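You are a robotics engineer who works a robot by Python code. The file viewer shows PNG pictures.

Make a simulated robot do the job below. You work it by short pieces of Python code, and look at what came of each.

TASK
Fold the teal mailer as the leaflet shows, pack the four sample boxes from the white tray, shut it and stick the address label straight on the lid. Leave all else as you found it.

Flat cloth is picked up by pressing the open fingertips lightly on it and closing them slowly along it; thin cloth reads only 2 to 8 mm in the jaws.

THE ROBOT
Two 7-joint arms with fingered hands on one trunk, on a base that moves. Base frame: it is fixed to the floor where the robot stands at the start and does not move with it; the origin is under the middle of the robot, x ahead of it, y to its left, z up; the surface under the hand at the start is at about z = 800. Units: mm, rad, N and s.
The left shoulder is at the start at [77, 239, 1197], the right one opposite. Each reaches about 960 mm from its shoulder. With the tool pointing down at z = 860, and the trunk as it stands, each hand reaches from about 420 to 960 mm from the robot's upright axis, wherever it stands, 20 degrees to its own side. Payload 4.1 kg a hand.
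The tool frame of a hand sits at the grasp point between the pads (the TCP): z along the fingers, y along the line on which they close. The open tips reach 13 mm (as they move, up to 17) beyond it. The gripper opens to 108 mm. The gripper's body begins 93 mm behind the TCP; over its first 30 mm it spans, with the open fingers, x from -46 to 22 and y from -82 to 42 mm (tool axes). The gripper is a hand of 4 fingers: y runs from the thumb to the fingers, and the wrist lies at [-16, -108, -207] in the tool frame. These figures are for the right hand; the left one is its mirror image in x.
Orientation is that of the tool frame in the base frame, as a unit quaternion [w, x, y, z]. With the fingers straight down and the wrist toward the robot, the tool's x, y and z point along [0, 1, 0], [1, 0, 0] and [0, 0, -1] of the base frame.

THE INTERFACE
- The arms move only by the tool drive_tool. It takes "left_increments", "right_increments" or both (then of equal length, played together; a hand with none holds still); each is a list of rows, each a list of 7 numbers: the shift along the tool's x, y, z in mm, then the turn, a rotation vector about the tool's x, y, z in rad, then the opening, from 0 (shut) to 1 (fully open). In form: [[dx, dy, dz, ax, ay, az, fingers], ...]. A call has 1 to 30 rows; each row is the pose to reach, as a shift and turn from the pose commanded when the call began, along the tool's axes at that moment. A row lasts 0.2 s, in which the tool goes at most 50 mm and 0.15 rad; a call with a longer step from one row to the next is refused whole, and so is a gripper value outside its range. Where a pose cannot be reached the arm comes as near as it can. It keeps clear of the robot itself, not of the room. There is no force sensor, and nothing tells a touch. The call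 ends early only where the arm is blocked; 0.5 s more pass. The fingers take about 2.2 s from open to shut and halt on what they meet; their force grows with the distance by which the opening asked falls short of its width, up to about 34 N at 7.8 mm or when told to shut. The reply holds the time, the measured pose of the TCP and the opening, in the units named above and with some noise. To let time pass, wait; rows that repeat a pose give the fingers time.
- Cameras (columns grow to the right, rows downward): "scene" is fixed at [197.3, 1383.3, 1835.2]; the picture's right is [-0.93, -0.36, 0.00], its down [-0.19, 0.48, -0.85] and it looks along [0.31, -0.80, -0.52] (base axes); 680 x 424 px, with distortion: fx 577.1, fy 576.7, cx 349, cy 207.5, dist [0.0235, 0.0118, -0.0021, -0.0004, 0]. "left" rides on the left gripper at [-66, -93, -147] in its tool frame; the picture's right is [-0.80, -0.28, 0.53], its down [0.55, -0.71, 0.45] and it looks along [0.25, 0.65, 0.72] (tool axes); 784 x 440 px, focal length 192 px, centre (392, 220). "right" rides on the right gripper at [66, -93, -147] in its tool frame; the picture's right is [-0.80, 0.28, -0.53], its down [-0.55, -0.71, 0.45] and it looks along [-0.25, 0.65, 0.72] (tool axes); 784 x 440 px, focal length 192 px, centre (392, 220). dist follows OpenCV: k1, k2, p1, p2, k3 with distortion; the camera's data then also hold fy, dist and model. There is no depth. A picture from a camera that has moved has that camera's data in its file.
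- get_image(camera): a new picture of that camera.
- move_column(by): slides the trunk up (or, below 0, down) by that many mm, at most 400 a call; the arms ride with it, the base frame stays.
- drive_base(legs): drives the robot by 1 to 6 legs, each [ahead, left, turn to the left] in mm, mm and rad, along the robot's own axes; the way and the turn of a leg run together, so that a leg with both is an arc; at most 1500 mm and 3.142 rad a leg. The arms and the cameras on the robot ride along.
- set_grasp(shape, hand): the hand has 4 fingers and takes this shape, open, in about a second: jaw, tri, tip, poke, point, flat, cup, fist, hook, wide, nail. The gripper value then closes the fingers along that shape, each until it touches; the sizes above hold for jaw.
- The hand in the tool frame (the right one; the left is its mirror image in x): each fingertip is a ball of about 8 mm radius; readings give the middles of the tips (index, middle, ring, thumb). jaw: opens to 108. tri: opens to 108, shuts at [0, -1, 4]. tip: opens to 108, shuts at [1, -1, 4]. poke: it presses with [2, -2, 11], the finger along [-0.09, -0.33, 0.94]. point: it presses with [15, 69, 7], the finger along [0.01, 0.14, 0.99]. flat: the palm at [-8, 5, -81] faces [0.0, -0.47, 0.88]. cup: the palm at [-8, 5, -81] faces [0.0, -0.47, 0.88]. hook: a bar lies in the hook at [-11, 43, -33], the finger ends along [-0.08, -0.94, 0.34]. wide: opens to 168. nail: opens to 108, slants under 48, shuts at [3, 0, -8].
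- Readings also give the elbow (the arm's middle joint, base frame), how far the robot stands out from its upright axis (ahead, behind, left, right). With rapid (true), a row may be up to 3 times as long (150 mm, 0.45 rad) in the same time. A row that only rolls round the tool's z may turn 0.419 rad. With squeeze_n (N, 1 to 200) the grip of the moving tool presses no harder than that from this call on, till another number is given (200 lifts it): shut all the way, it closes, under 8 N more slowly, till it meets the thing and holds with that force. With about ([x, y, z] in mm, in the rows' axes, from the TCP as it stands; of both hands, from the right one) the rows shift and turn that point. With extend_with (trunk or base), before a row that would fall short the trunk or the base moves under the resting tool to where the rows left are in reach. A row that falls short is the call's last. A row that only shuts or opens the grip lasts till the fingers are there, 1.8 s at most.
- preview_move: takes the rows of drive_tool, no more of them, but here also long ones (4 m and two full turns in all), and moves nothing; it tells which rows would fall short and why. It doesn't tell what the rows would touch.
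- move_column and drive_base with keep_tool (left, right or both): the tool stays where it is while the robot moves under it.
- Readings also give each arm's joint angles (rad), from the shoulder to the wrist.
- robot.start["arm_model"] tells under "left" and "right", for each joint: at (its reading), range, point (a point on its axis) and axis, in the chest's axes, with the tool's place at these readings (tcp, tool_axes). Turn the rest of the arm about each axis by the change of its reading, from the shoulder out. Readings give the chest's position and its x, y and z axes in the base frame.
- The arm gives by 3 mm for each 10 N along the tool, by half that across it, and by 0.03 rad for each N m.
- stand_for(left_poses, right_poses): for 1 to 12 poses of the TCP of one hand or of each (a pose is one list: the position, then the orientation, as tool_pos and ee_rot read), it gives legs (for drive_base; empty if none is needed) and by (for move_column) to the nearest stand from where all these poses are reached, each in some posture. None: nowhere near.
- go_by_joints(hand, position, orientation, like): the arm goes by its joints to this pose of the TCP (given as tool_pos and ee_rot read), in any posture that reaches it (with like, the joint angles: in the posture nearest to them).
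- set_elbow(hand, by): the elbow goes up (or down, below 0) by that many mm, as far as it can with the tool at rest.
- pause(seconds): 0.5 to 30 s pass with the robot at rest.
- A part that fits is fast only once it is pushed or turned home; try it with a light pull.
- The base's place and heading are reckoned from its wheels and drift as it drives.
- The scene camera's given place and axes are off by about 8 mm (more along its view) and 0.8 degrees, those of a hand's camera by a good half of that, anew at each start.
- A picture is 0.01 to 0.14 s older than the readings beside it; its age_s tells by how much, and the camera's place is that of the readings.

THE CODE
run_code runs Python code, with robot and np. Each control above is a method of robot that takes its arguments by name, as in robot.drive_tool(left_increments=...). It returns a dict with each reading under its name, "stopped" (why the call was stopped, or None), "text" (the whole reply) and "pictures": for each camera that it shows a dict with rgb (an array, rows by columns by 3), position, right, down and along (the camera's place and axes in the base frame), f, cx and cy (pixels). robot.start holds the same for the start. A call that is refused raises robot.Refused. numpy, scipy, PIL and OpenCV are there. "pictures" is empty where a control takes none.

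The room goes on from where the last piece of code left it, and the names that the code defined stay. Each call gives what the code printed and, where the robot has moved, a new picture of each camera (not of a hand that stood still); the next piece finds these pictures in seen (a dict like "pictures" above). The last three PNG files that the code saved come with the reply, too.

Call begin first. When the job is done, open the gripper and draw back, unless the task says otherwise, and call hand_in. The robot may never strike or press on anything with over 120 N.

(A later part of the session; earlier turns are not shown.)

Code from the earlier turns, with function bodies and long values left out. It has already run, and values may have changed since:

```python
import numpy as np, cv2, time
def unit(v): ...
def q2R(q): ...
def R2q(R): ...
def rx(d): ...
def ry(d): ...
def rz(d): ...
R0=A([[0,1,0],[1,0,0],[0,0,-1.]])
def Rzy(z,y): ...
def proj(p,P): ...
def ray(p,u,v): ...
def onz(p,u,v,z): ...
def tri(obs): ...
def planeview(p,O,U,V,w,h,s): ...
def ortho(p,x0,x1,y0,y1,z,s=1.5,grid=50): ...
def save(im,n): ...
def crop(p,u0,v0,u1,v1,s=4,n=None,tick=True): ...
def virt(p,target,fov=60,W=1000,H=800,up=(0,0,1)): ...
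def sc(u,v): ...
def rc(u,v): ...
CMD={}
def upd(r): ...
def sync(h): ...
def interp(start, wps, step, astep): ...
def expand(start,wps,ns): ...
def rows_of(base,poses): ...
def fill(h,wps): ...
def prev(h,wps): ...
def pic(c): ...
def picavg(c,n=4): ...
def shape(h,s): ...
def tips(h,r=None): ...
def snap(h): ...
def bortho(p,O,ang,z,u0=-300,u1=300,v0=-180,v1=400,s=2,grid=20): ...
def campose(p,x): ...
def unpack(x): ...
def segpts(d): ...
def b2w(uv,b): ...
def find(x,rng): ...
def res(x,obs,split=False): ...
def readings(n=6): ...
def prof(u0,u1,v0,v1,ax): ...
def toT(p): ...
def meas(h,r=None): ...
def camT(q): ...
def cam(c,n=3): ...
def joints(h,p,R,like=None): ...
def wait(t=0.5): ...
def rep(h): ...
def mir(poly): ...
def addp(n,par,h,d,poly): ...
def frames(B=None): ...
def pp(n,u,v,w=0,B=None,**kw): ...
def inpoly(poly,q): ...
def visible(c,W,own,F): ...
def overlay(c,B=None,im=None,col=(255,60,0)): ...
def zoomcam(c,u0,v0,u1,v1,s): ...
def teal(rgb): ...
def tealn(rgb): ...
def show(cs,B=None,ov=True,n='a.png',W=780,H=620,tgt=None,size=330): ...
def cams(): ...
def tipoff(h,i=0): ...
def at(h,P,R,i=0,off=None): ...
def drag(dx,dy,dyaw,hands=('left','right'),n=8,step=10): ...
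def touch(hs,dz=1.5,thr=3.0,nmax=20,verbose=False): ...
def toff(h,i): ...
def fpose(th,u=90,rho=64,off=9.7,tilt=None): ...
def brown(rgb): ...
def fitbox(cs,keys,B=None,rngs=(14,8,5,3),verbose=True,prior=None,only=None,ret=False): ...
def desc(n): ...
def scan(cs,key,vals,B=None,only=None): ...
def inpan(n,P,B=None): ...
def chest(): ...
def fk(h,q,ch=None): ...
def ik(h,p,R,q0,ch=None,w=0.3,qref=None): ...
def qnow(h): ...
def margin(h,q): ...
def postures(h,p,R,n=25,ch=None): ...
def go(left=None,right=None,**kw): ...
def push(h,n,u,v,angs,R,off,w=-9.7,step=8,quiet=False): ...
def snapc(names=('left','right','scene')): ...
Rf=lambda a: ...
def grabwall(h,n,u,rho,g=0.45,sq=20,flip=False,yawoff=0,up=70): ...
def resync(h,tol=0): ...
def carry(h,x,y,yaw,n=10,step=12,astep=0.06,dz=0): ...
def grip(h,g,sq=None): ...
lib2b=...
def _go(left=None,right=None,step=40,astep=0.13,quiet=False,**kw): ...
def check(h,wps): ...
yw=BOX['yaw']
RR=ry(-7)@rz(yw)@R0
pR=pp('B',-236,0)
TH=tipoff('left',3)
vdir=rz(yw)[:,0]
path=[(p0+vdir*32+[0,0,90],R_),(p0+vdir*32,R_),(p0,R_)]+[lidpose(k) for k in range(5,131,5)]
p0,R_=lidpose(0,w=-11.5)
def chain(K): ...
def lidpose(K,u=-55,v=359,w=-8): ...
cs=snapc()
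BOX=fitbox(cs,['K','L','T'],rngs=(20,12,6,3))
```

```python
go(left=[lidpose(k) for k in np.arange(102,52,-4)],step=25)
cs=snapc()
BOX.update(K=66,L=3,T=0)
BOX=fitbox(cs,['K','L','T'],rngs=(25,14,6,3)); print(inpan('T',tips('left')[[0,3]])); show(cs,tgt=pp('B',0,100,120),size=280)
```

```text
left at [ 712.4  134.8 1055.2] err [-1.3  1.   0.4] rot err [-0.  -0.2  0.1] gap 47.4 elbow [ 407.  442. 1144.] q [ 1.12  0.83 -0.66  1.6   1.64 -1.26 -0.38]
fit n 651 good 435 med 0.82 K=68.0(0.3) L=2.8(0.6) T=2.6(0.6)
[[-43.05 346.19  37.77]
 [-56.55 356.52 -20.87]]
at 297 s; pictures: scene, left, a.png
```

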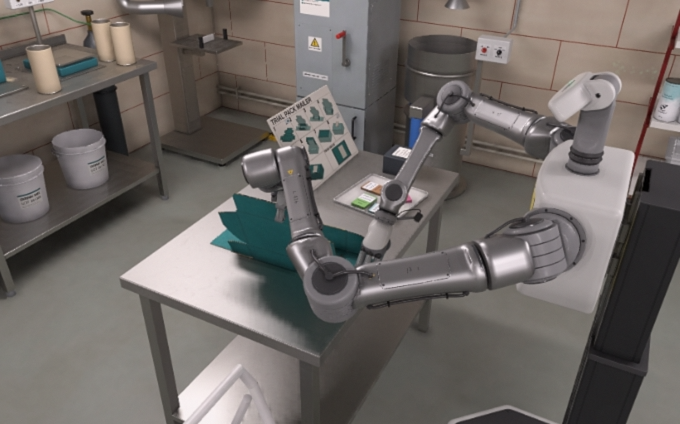

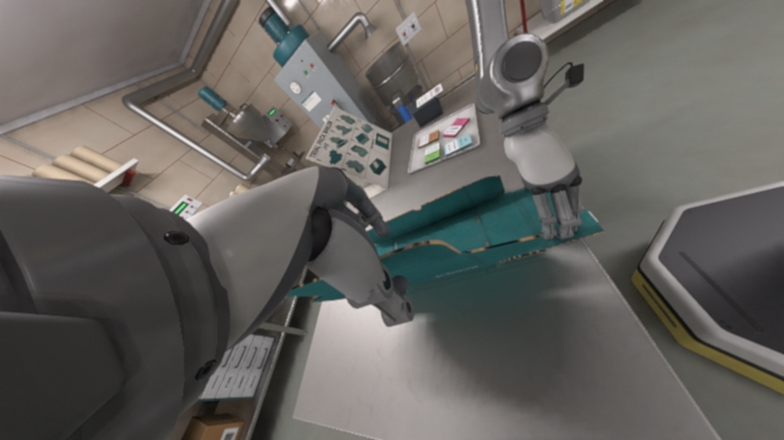

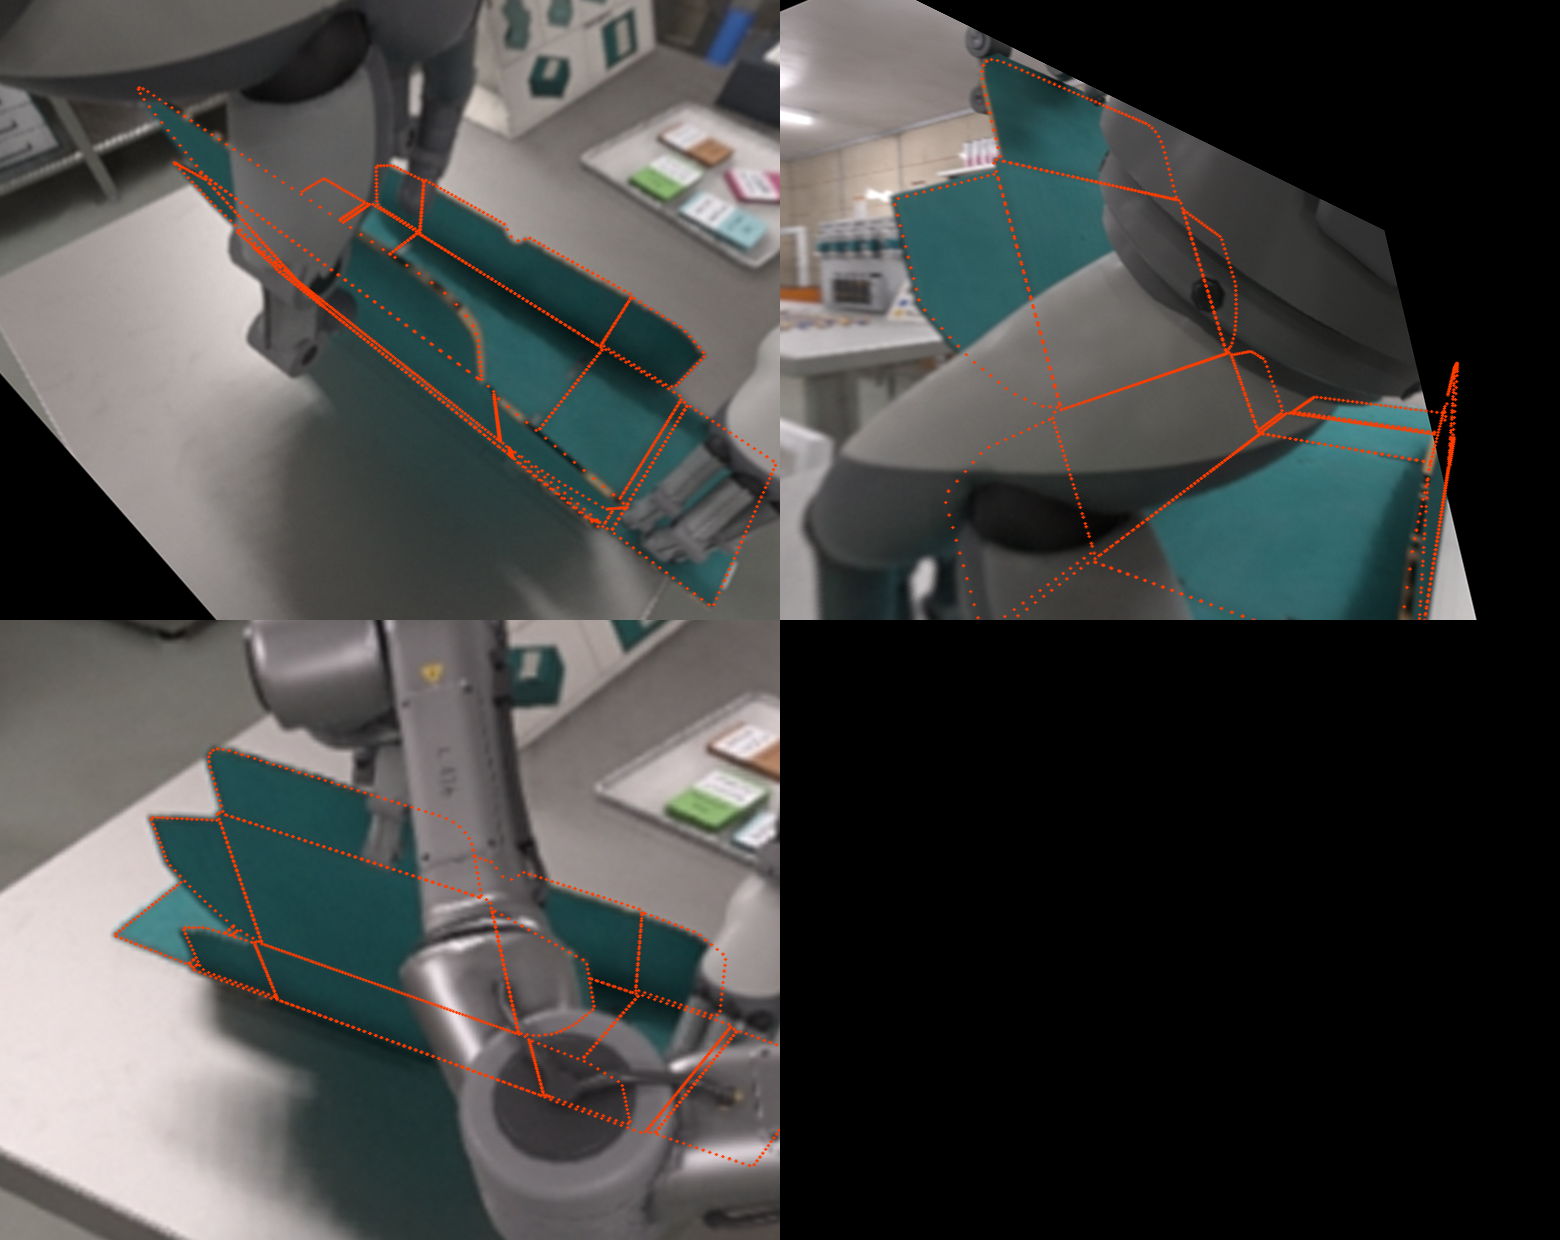

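```python
go(left=[(CMD['left'][0]+[0,6,55],),(CMD['left'][0]+[-20,170,55],),([680,400,960],rz(-72)@ry(-30)@R0)],step=30)
shape('left','point'); wait(1.5); resync('left')
IXL=tipoff('left',0); print(IXL)
cs=cams(); BOX=fitbox(cs,['x','y','yaw','K','L','T'],rngs=(10,6,3))
def kpose(K,L):
    P=pp('L',-92,200,-9,K=K,L=L); R=rz(-75)@ry(-35+30*np.clip((K-68)/66,0,1))@R0
    return at('left',P,R,off=IXL),R
pa,Ra=kpose(56,2)
path=[(pa+[0,60,0],Ra),(pa,Ra)]+[kpose(k,2+10*(k-66)/68) for k in np.linspace(66,134,18)]
print(check('left',path))
go(left=path[:2],step=25); rep('right')
cs=cams(); show(cs,tgt=pp('B',0,100,120),size=280)
```

```text
left at [677.4 401.8 958. ] err [-2.6  1.8 -2. ] rot err [-0.1 -0.1  0. ] gap 47.4 elbow [ 288.  537. 1075.] q [ 0.67  1.01 -0.24  1.2   2.13 -1.39 -1.21]
left point [[-14.8, 68.2, -0.5], [12.1, -9.2, -55.6], [27.0, -11.8, -61.8], [-10.1, 36.5, -29.6]] None
[-15.3  67.   -0.4]
fit n 781 good 612 med 0.65 x=770.2(0.2) y=-21.3(0.2) yaw=93.0(0.1) K=66.8(1.1) L=4.6(1.8) T=4.4(1.2)
every row is in reach
left at [673.3 179.4 860.7] err [ 2.4 -2.6 -1.4] rot err [0.5 0.  0. ] gap 103.8 elbow [300. 468. 980.] q [ 0.59  0.75 -0.41  1.5   1.95 -1.01 -1.11]
right at [533.3 -33.8 814.1] err [-1.  -1.   6.3] rot err [ 1.4  0.1 -0.2] gap 104.1 elbow [ 442. -395. 1229.] q [ 1.52  0.8  -2.11  1.75 -0.56  0.16  1.7 ]
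at 306 s; pictures: scene, left, a.png
```

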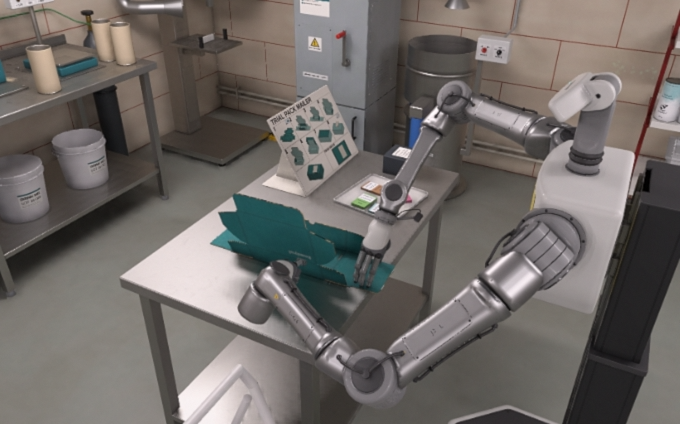

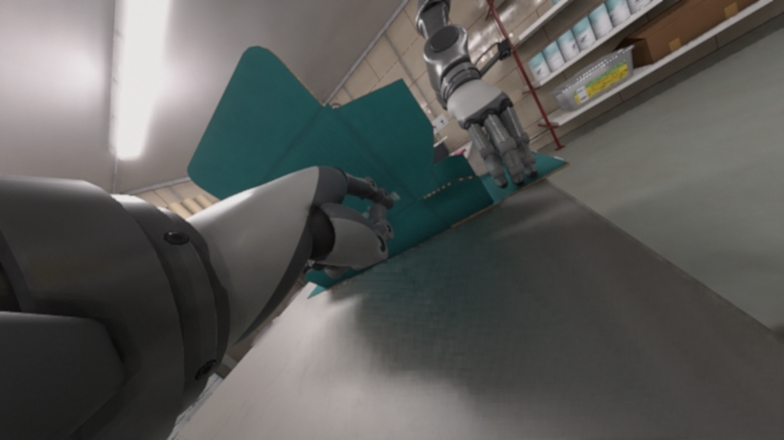

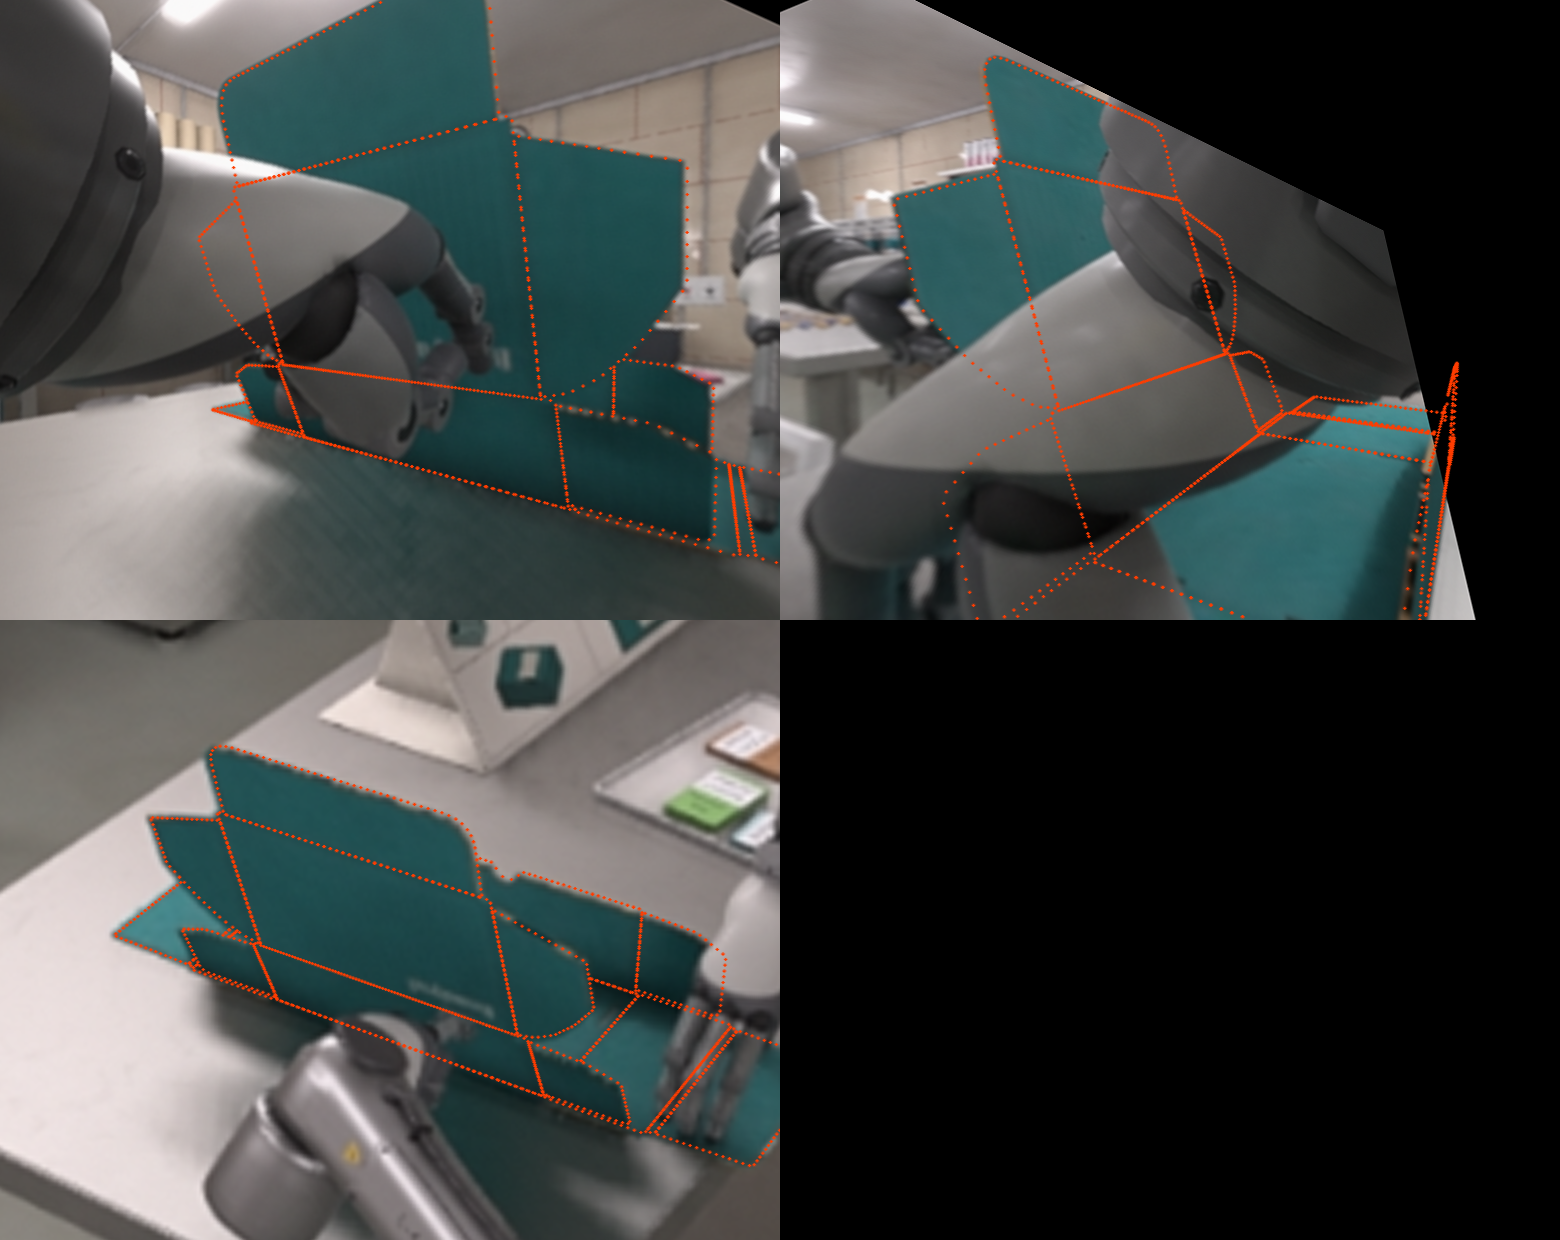

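```python
resync('left')
fw=[kpose(k,4+10*(k-66)/68) for k in np.linspace(66,133,16)]
go(left=fw,step=15)
c1=snapc(); t1=tips('left')
go(left=[kpose(k,4) for k in np.linspace(128,72,8)],step=25)
cs=cams()
flat=['B','F','Sl','Sr','Il','Ir','EFl','EFr']
B1=fitbox(c1,['x','y','yaw'],only=flat,B=dict(BOX,K=133,L=14,T=3)); B1=fitbox(c1,['K','L','T'],B=B1,rngs=(14,8,4,3))
BOX.update(K=90,L=5,T=2); BOX=fitbox(cs,['x','y','yaw'],only=flat); BOX=fitbox(cs,['K','L','T'],rngs=(20,12,6,3)); BOX=fitbox(cs,['x','y','yaw','K','L','T','F'],rngs=(4,3))
show(c1,B=B1,tgt=pp('B',0,0,100),size=280,n='b.png'); show(cs,tgt=pp('B',0,50,120),size=280)
```

```text
left at [672.8  33.  889.1] err [-3.6  1.9  4.2] rot err [-0.3 -0.1 -0.2] gap 0.0 elbow [ 404.  396. 1054.] q [ 0.97  0.64 -0.88  1.65  1.38 -1.03 -0.33]
left at [671.3 154.9 883.3] err [-1.   3.5  1.7] rot err [-0.3 -0.1 -0. ] gap 0.0 elbow [306. 477. 997.] q [ 0.63  0.78 -0.49  1.58  1.92 -0.94 -1.  ]
fit n 465 good 330 med 0.58 x=770.1(0.3) y=-21.6(0.1) yaw=93.0(0.0)
fit n 804 good 614 med 0.46 K=145.0(1.7) L=-8.4(2.8) T=11.1(1.7)
fit n 467 good 363 med 0.64 x=769.9(0.2) y=-22.3(0.2) yaw=92.9(0.1)
fit n 798 good 659 med 0.54 K=85.3(0.8) L=8.8(1.4) T=2.3(1.4)
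fit n 795 good 658 med 0.48 x=770.3(0.2) y=-22.2(0.2) yaw=92.9(0.1) K=84.6(0.7) L=10.1(1.2) T=1.3(1.2) F=88.9(0.2)
at 311 s; pictures: scene, left, b.png, a.png
```

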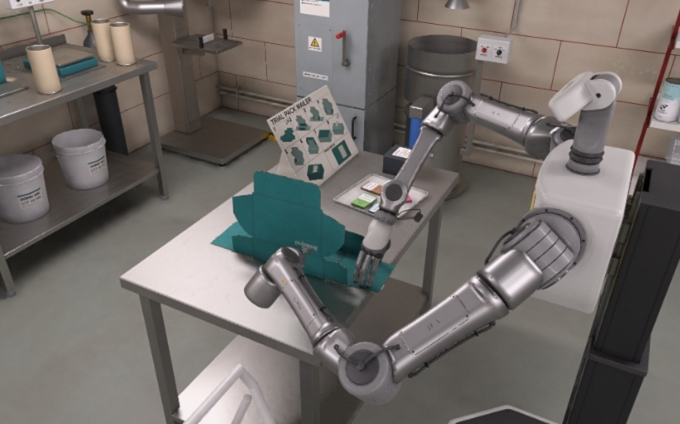

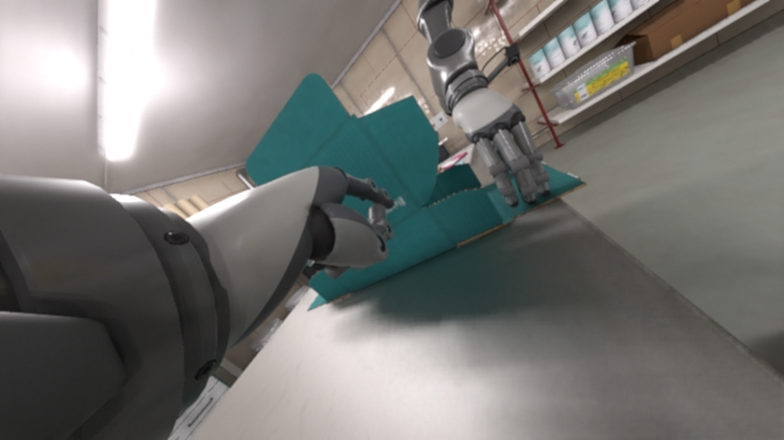

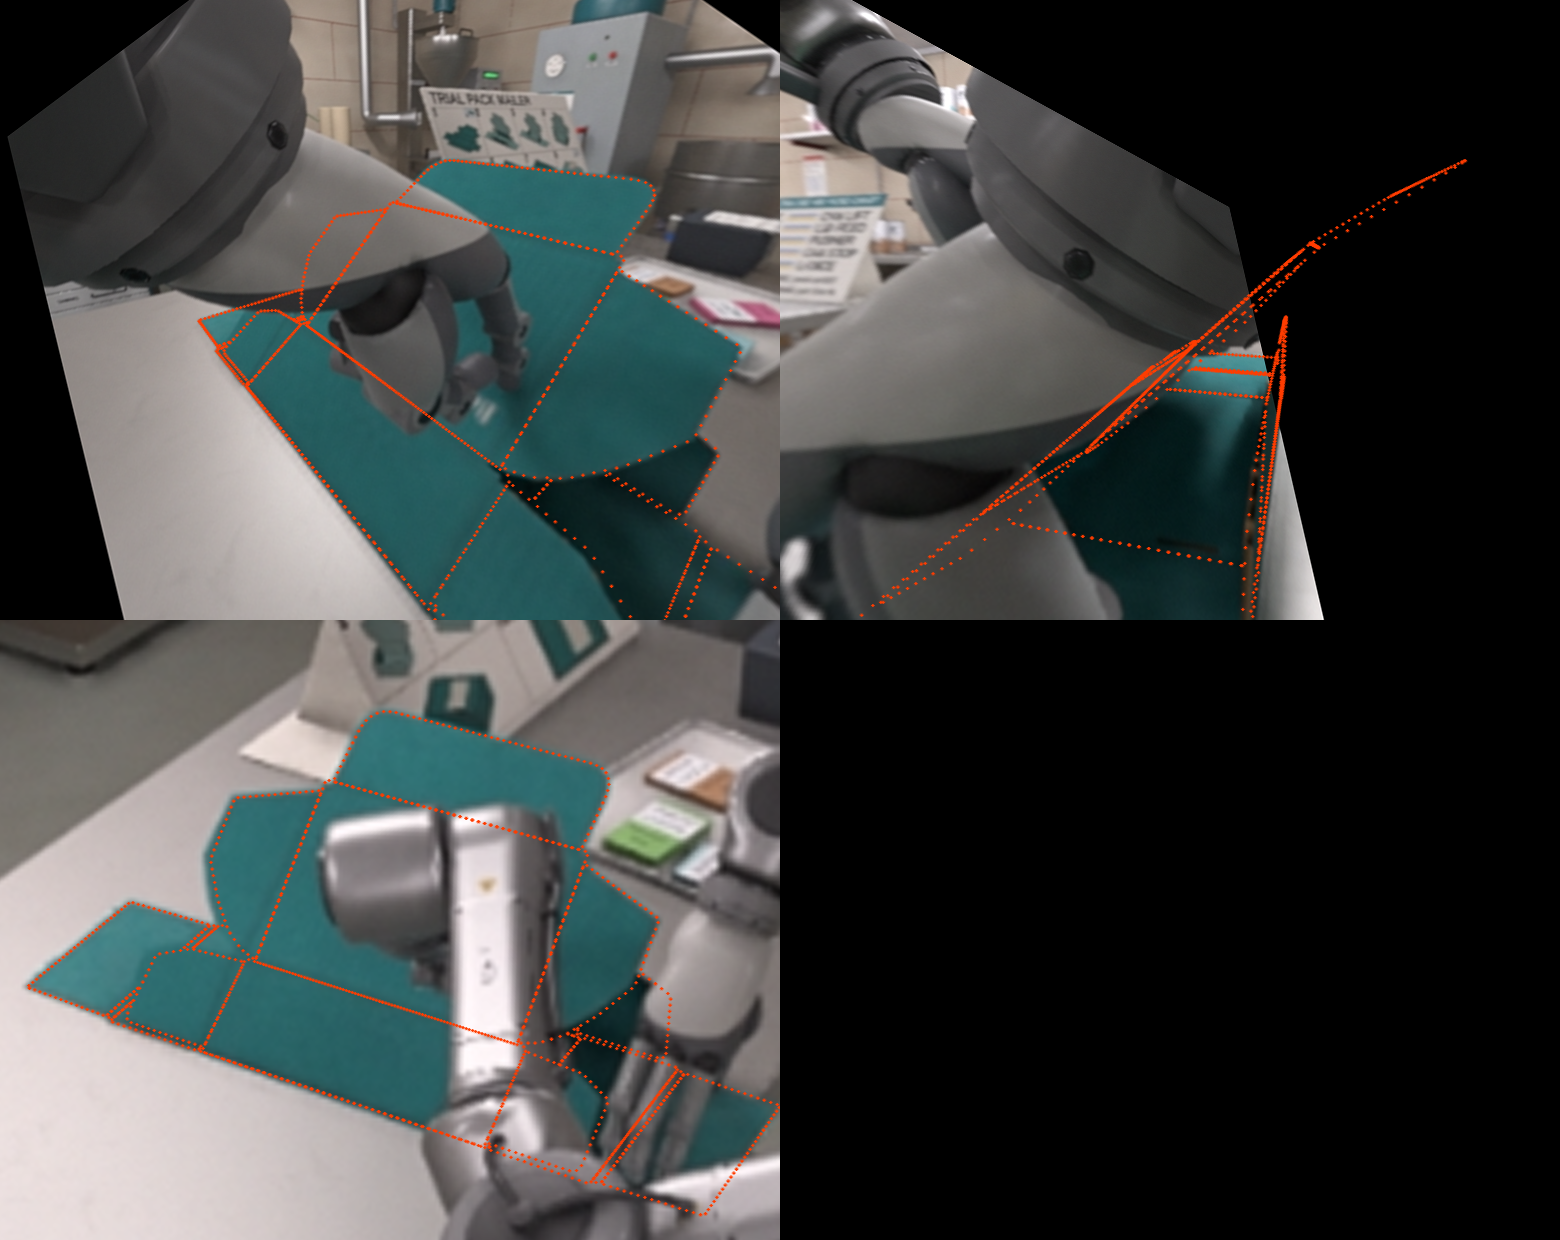

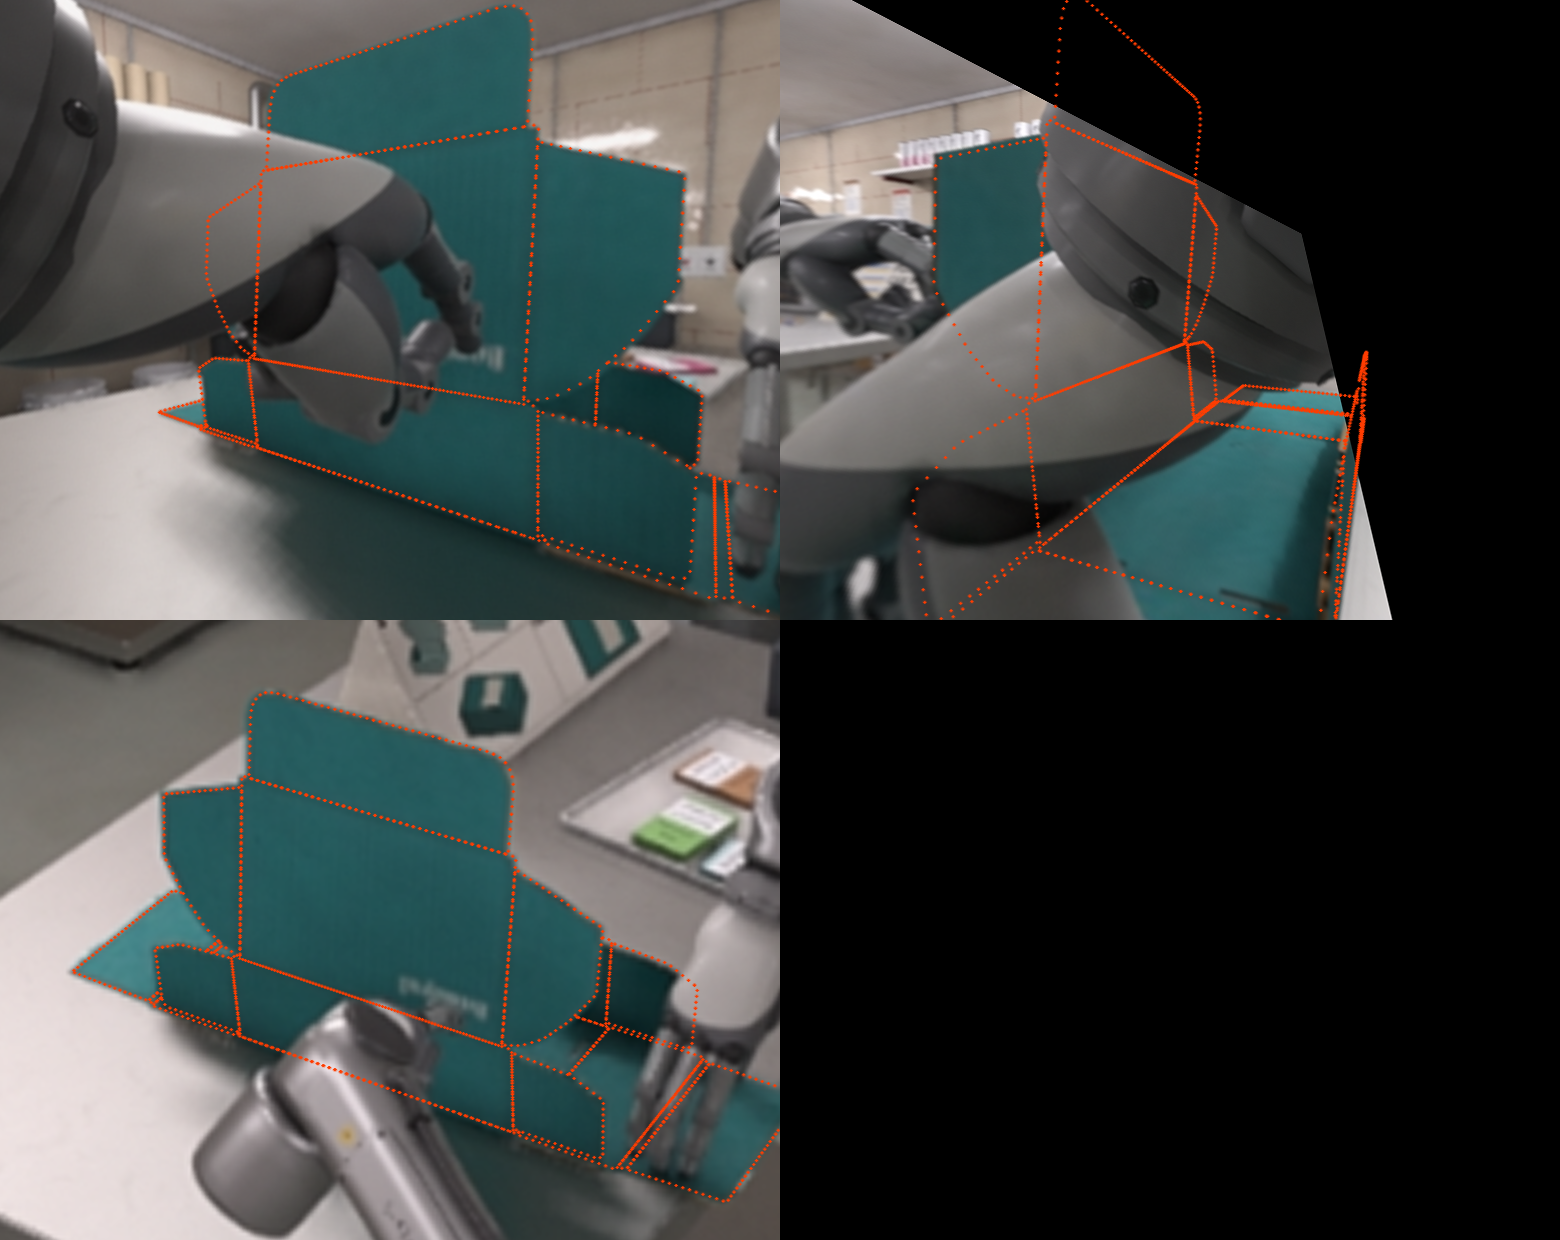

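```python
go(left=[(CMD['left'][0]+[-20,70,30],),([560,280,930],rz(-35)@R0)],right=[(CMD['right'][0]+[0,0,30],),([470,-70,900],rz(60)@R0)],step=25)
go(right=[([500,-60,880],rz(5)@R0)])
cs=cams()
BOX=fitbox(cs,['x','y','yaw','K','L','T','F','EKl','EFl','Dl'],rngs=(8,4,3))
show(cs[:2],tgt=pp('B',0,30,120),size=200,W=780,H=900)
```

```text
left at [556.9 281.9 930.6] err [-3.1  1.9  0.6] rot err [-0.2 -0.4  0.3] gap 0.0 elbow [ 218.  588. 1111.] q [ 0.53  1.26 -0.64  2.28  1.03 -1.03  0.47]
right at [468.7 -71.9 901.2] err [-1.3 -1.9  1.2] rot err [-0.2  0.  -0.1] gap 105.5 elbow [ 407. -394. 1361.] q [ 1.9   0.9  -2.48  2.24 -0.31 -0.34  2.09]
right at [498.8 -64.2 881.7] err [-1.2 -4.2  1.7] rot err [-0.4 -0.1 -0.3] gap 105.5 elbow [ 446. -348. 1296.] q [ 1.73  0.73 -2.21  2.4   0.44 -1.22  2.36]
fit n 1029 good 806 med 0.55 x=770.3(0.2) y=-23.3(0.2) yaw=93.8(0.1) K=86.7(0.3) L=7.0(0.5) T=0.9(0.8) F=93.4(0.5) EKl=0.5(0.4) EFl=-0.2(0.8) Dl=0.1(0.3)
at 316 s; pictures: scene, right, left, a.png
```

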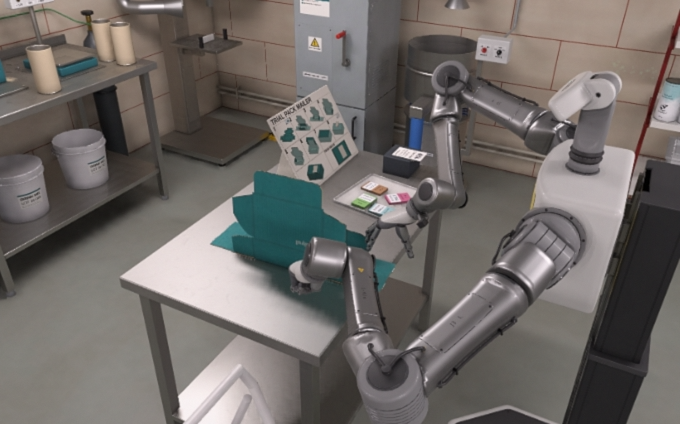

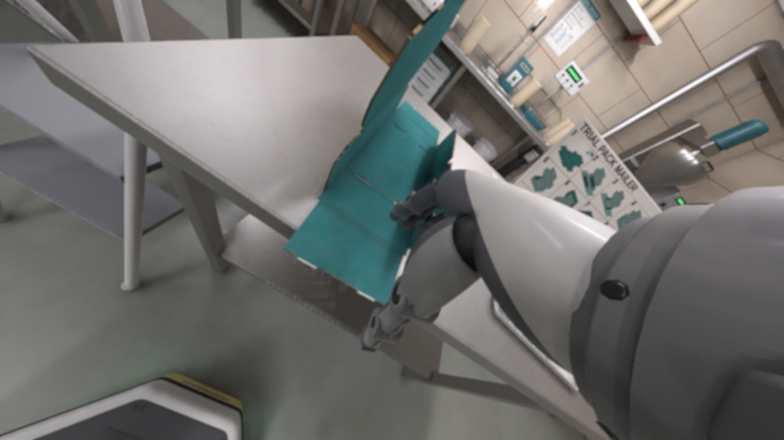

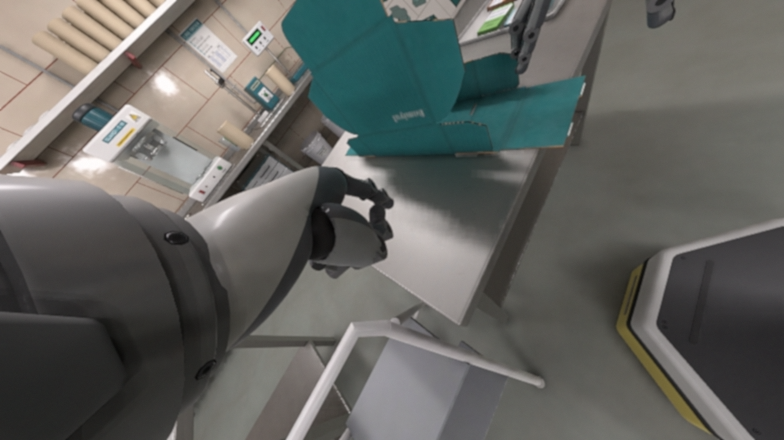

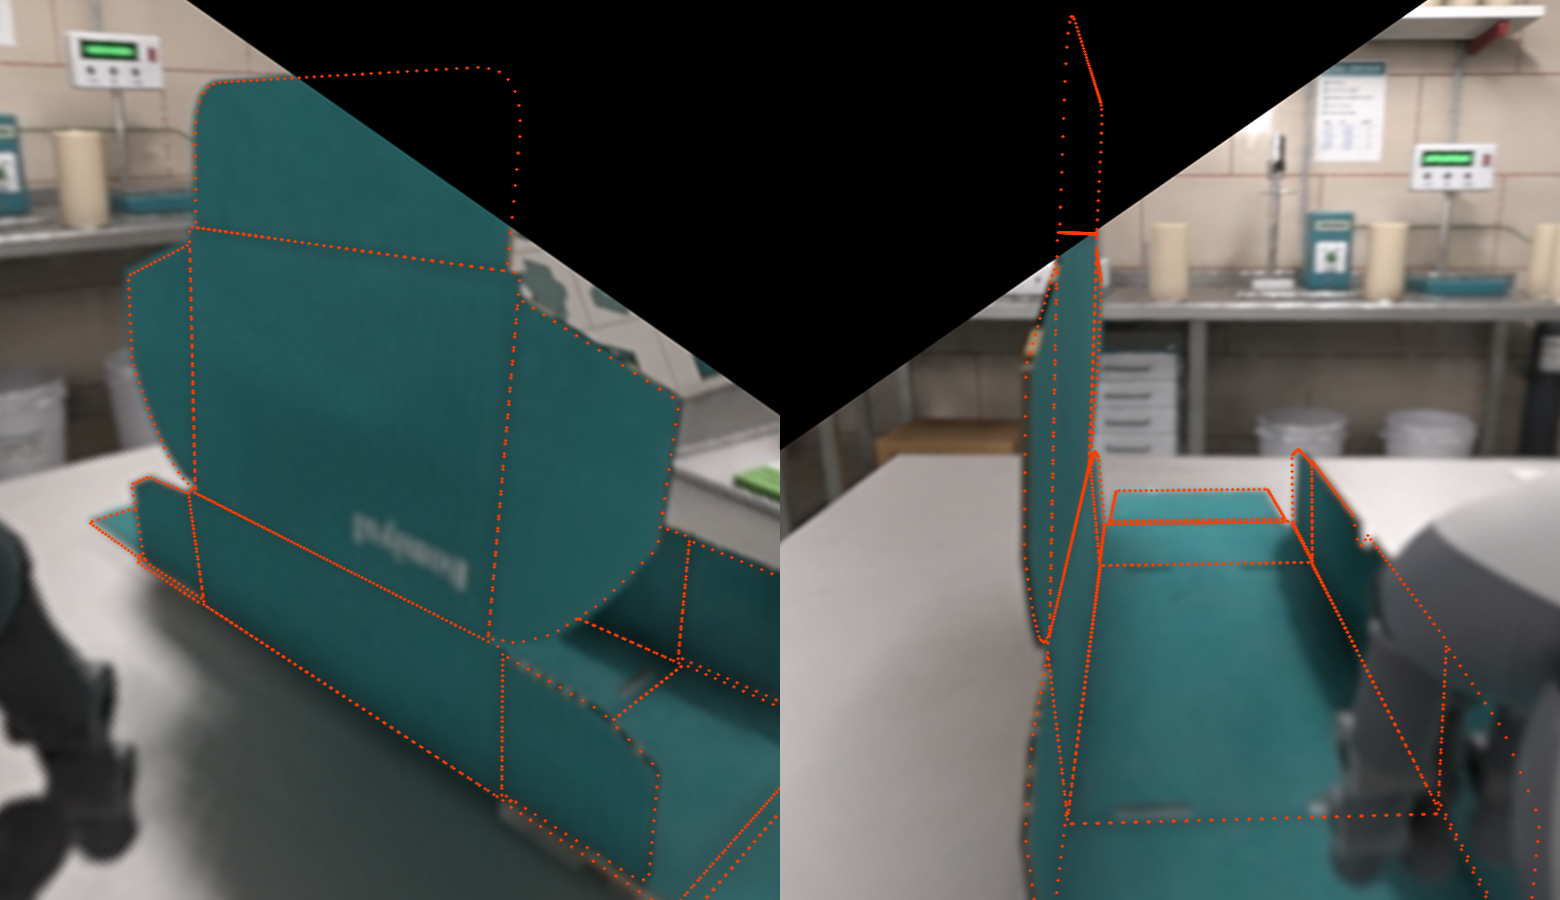

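```python
BOX.update(EKl=0,EFl=0,Dl=0,F=91)
go(left=[([520,430,1000],rz(-35)@R0)],right=[([520,-110,950],rz(30)@R0,0.45)])
r=upd(robot.set_elbow(hand='right',by=-120))
go(right=[([690,-105,940],rz(93)@R0)]); resync('right')
P,R_=grabwall('right','F',-70,50,up=80)
print(inpan('F',tips('right')))
e_=meas('right')[0]-CMD['right'][0]
go(right=[(CMD['right'][0]-e_*[1,1,0],)],quiet=True)
grip('right',0,sq=20)
carry('right',700,20,60,n=8)
cs=cams(); BOX=fitbox(cs,['x','y','yaw'],rngs=(25,14,8,4,3)); show(cs)
```

```text
left at [ 517.1  432.8 1002.4] err [-2.9  2.8  2.4] rot err [-0.3 -0.3 -0.1] gap 0.0 elbow [ 113.  616. 1281.] q [ 0.26  1.8  -0.37  2.19  1.69 -0.69 -0.  ]
right at [ 518.8 -112.6  951.4] err [-1.2 -2.6  1.4] rot err [-0.5 -0.3 -0.3] gap 47.0 elbow [ 377. -442. 1371.] q [ 1.91  1.06 -2.33  2.4   0.32 -0.7   1.88]
right at [ 690.9 -107.7  940. ] err [ 0.9 -2.7 -0. ] rot err [-0.2  0.2 -0.3] gap 47.1 elbow [ 435. -401. 1247.] q [ 1.49  0.85 -1.49  1.43  2.22 -0.94 -0.98]
right at [ 703.2 -102.4  851.1] err [-2.3  0.4 -0.7] rot err [-0.2 -0.4 -0.2] gap 47.1 elbow [ 444. -375. 1184.] q [ 1.34  0.72 -1.46  1.26  2.15 -0.91 -1.09]
[[ -80.03 -120.51   32.75]
 [ -62.53 -120.9    31.98]
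 [ -43.96 -125.62   32.35]
 [ -69.07 -121.    -31.61]]
right gap 0.0 [[3.2, 3.6, 4.2], [-9.7, 2.2, 2.6], [-27.6, 0.9, 0.6], [1.0, -10.0, 3.2]]
right at [601.5 -12.2 853.1] err [-2.1 -0.7  1.3] rot err [-0.2 -0.4 -0. ] gap 0.0 elbow [ 438. -405. 1199.] q [ 1.37  0.81 -1.76  1.92  0.83 -0.52  0.78]
fit n 881 good 701 med 0.47 x=701.1(0.2) y=10.3(0.1) yaw=57.4(0.0)
at 333 s; pictures: scene, right, left, a.png
```

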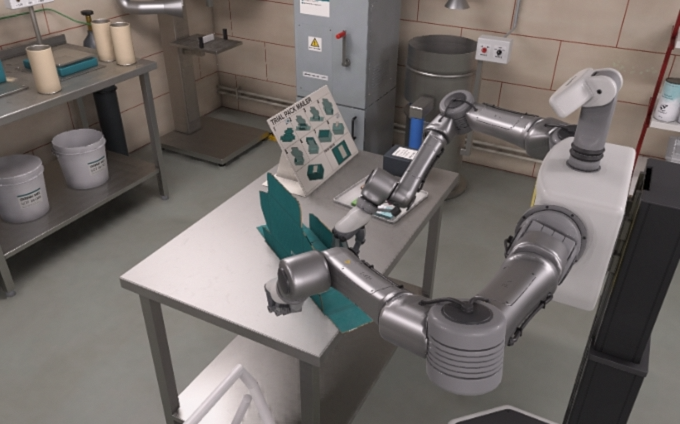

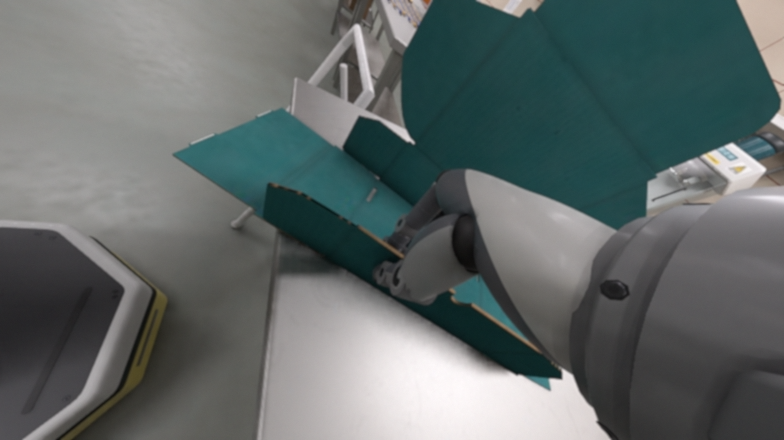

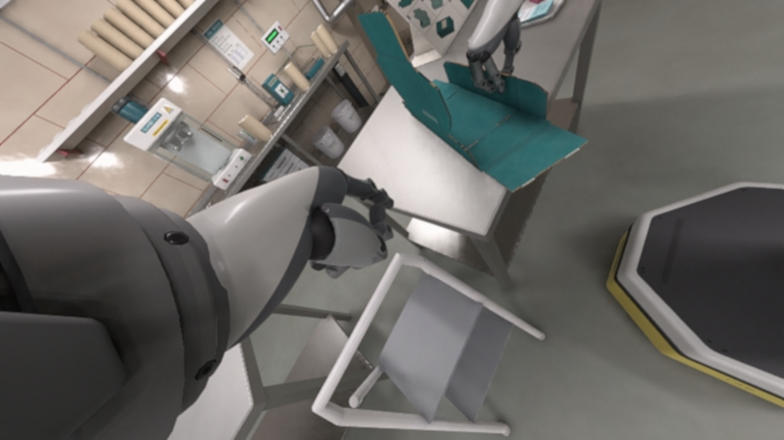

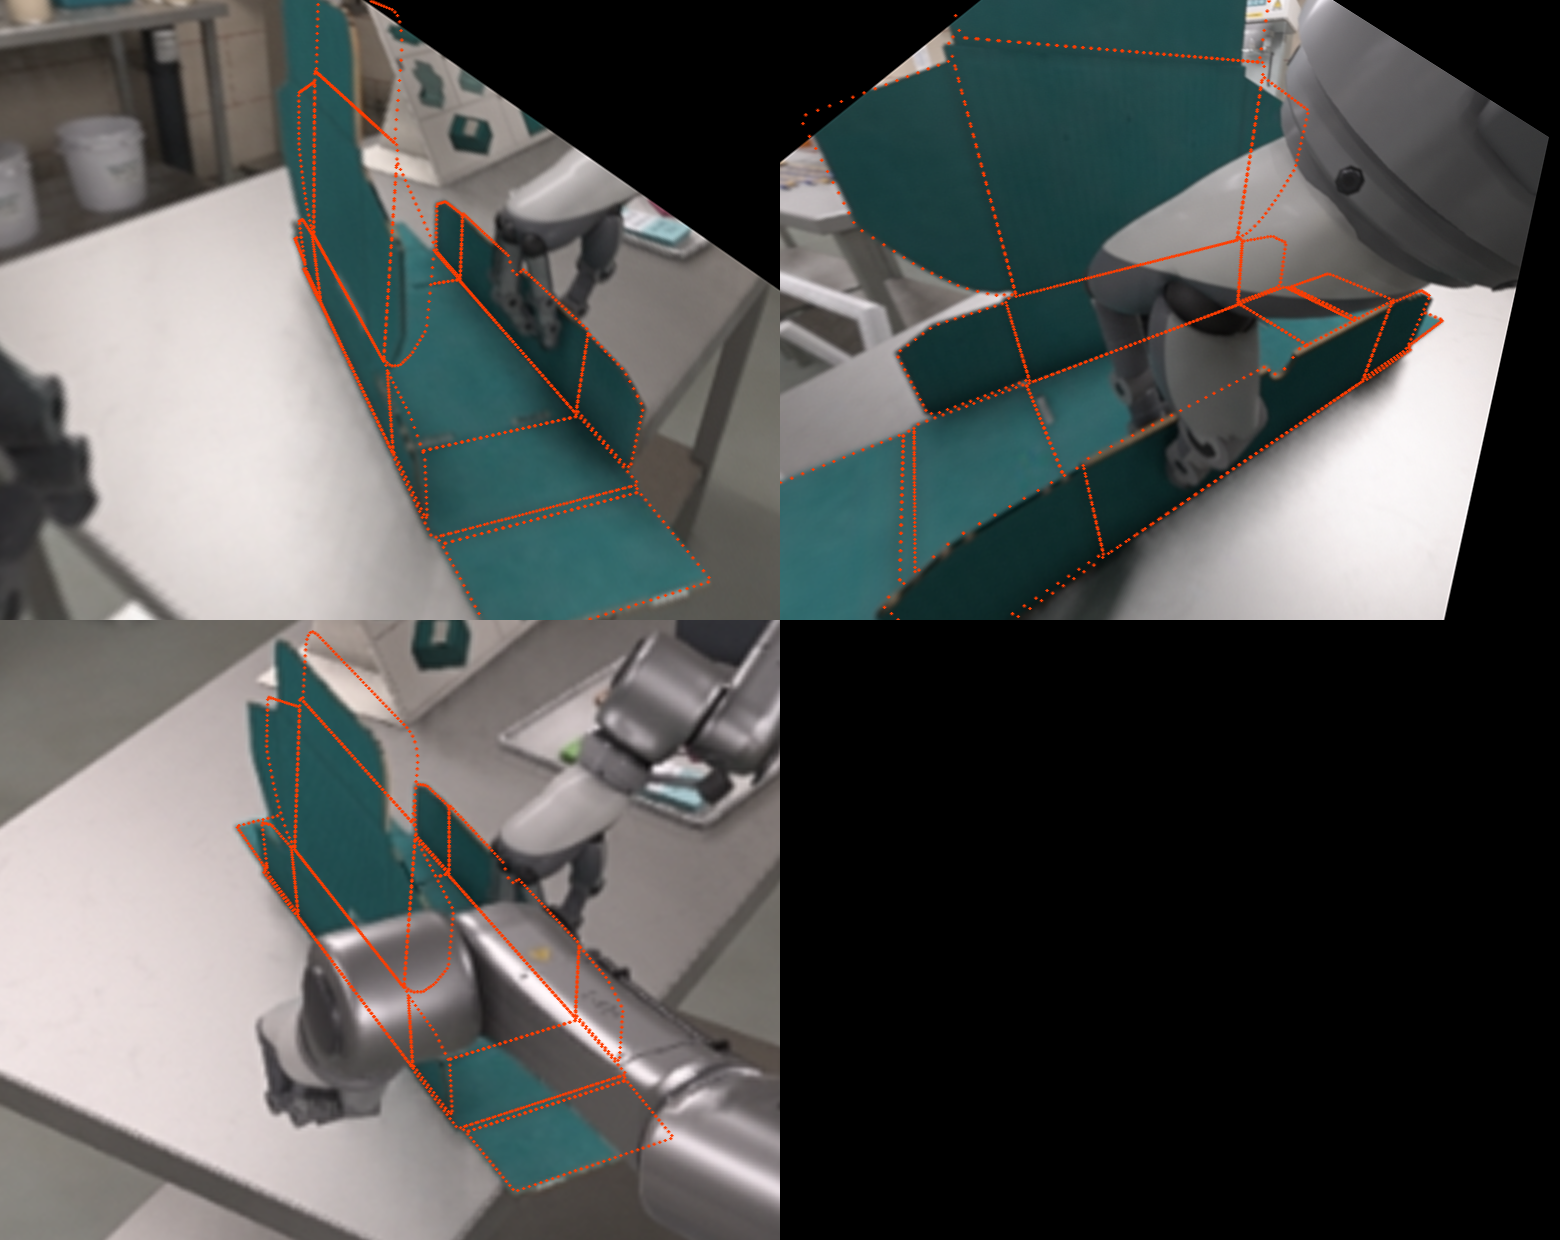

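```python
BOX=fitbox(cs,['K','L'],rngs=(25,14,8,4,3),B=dict(BOX,K=85,L=2)); fitbox(cs,['x','y','yaw','z','pitch','roll','K','L','T','F'],rngs=(4,3))
carry('right',628,72,-1,n=12)
grip('right',0.45)
go(right=[(CMD['right'][0]+[0,0,70],),([520,-130,950],rz(20)@R0)],step=20)
cs=cams(); BOX=fitbox(cs,['x','y','yaw'],rngs=(25,14,8,4,3),only=flat); BOX=fitbox(cs,['x','y','yaw','K','L','T','F'],rngs=(14,8,4,3)); show(cs)
```

```text
fit n 1190 good 970 med 0.49 K=82.3(0.4) L=5.7(0.6)
fit n 1193 good 1036 med 0.41 x=700.8(0.2) y=11.1(0.1) yaw=57.5(0.0) z=801.1(0.1) pitch=-0.8(0.1) roll=-0.0(0.0) K=82.6(0.6) L=3.7(0.9) T=2.6(0.6) F=91.0(0.2)
right at [557.  141.4 853.4] err [-1.4 -2.2  1.6] rot err [ 0.1 -0.1 -0. ] gap 0.0 elbow [ 448. -220. 1080.] q [ 1.22  0.24 -1.51  1.8   0.53 -1.59  1.83]
right gap 48.9 [[9.6, 31.0, 4.0], [-9.2, 31.8, 4.0], [-26.6, 31.5, 0.1], [-2.4, -32.8, 3.0]]
right at [ 518.4 -127.7  951.2] err [-1.6  2.3  1.2] rot err [ 0.1 -0.5  0.1] gap 48.9 elbow [ 346. -513. 1175.] q [ 1.09  1.12 -1.36  2.48  0.59 -1.27  1.4 ]
fit n 795 good 575 med 0.66 x=629.0(0.1) y=71.2(0.4) yaw=0.7(0.1)
fit n 1257 good 965 med 0.59 x=629.6(0.2) y=71.3(0.2) yaw=0.8(0.0) K=80.3(0.5) L=5.6(0.8) T=3.0(0.9) F=87.8(0.3)
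at 345 s; pictures: scene, right, a.png
```

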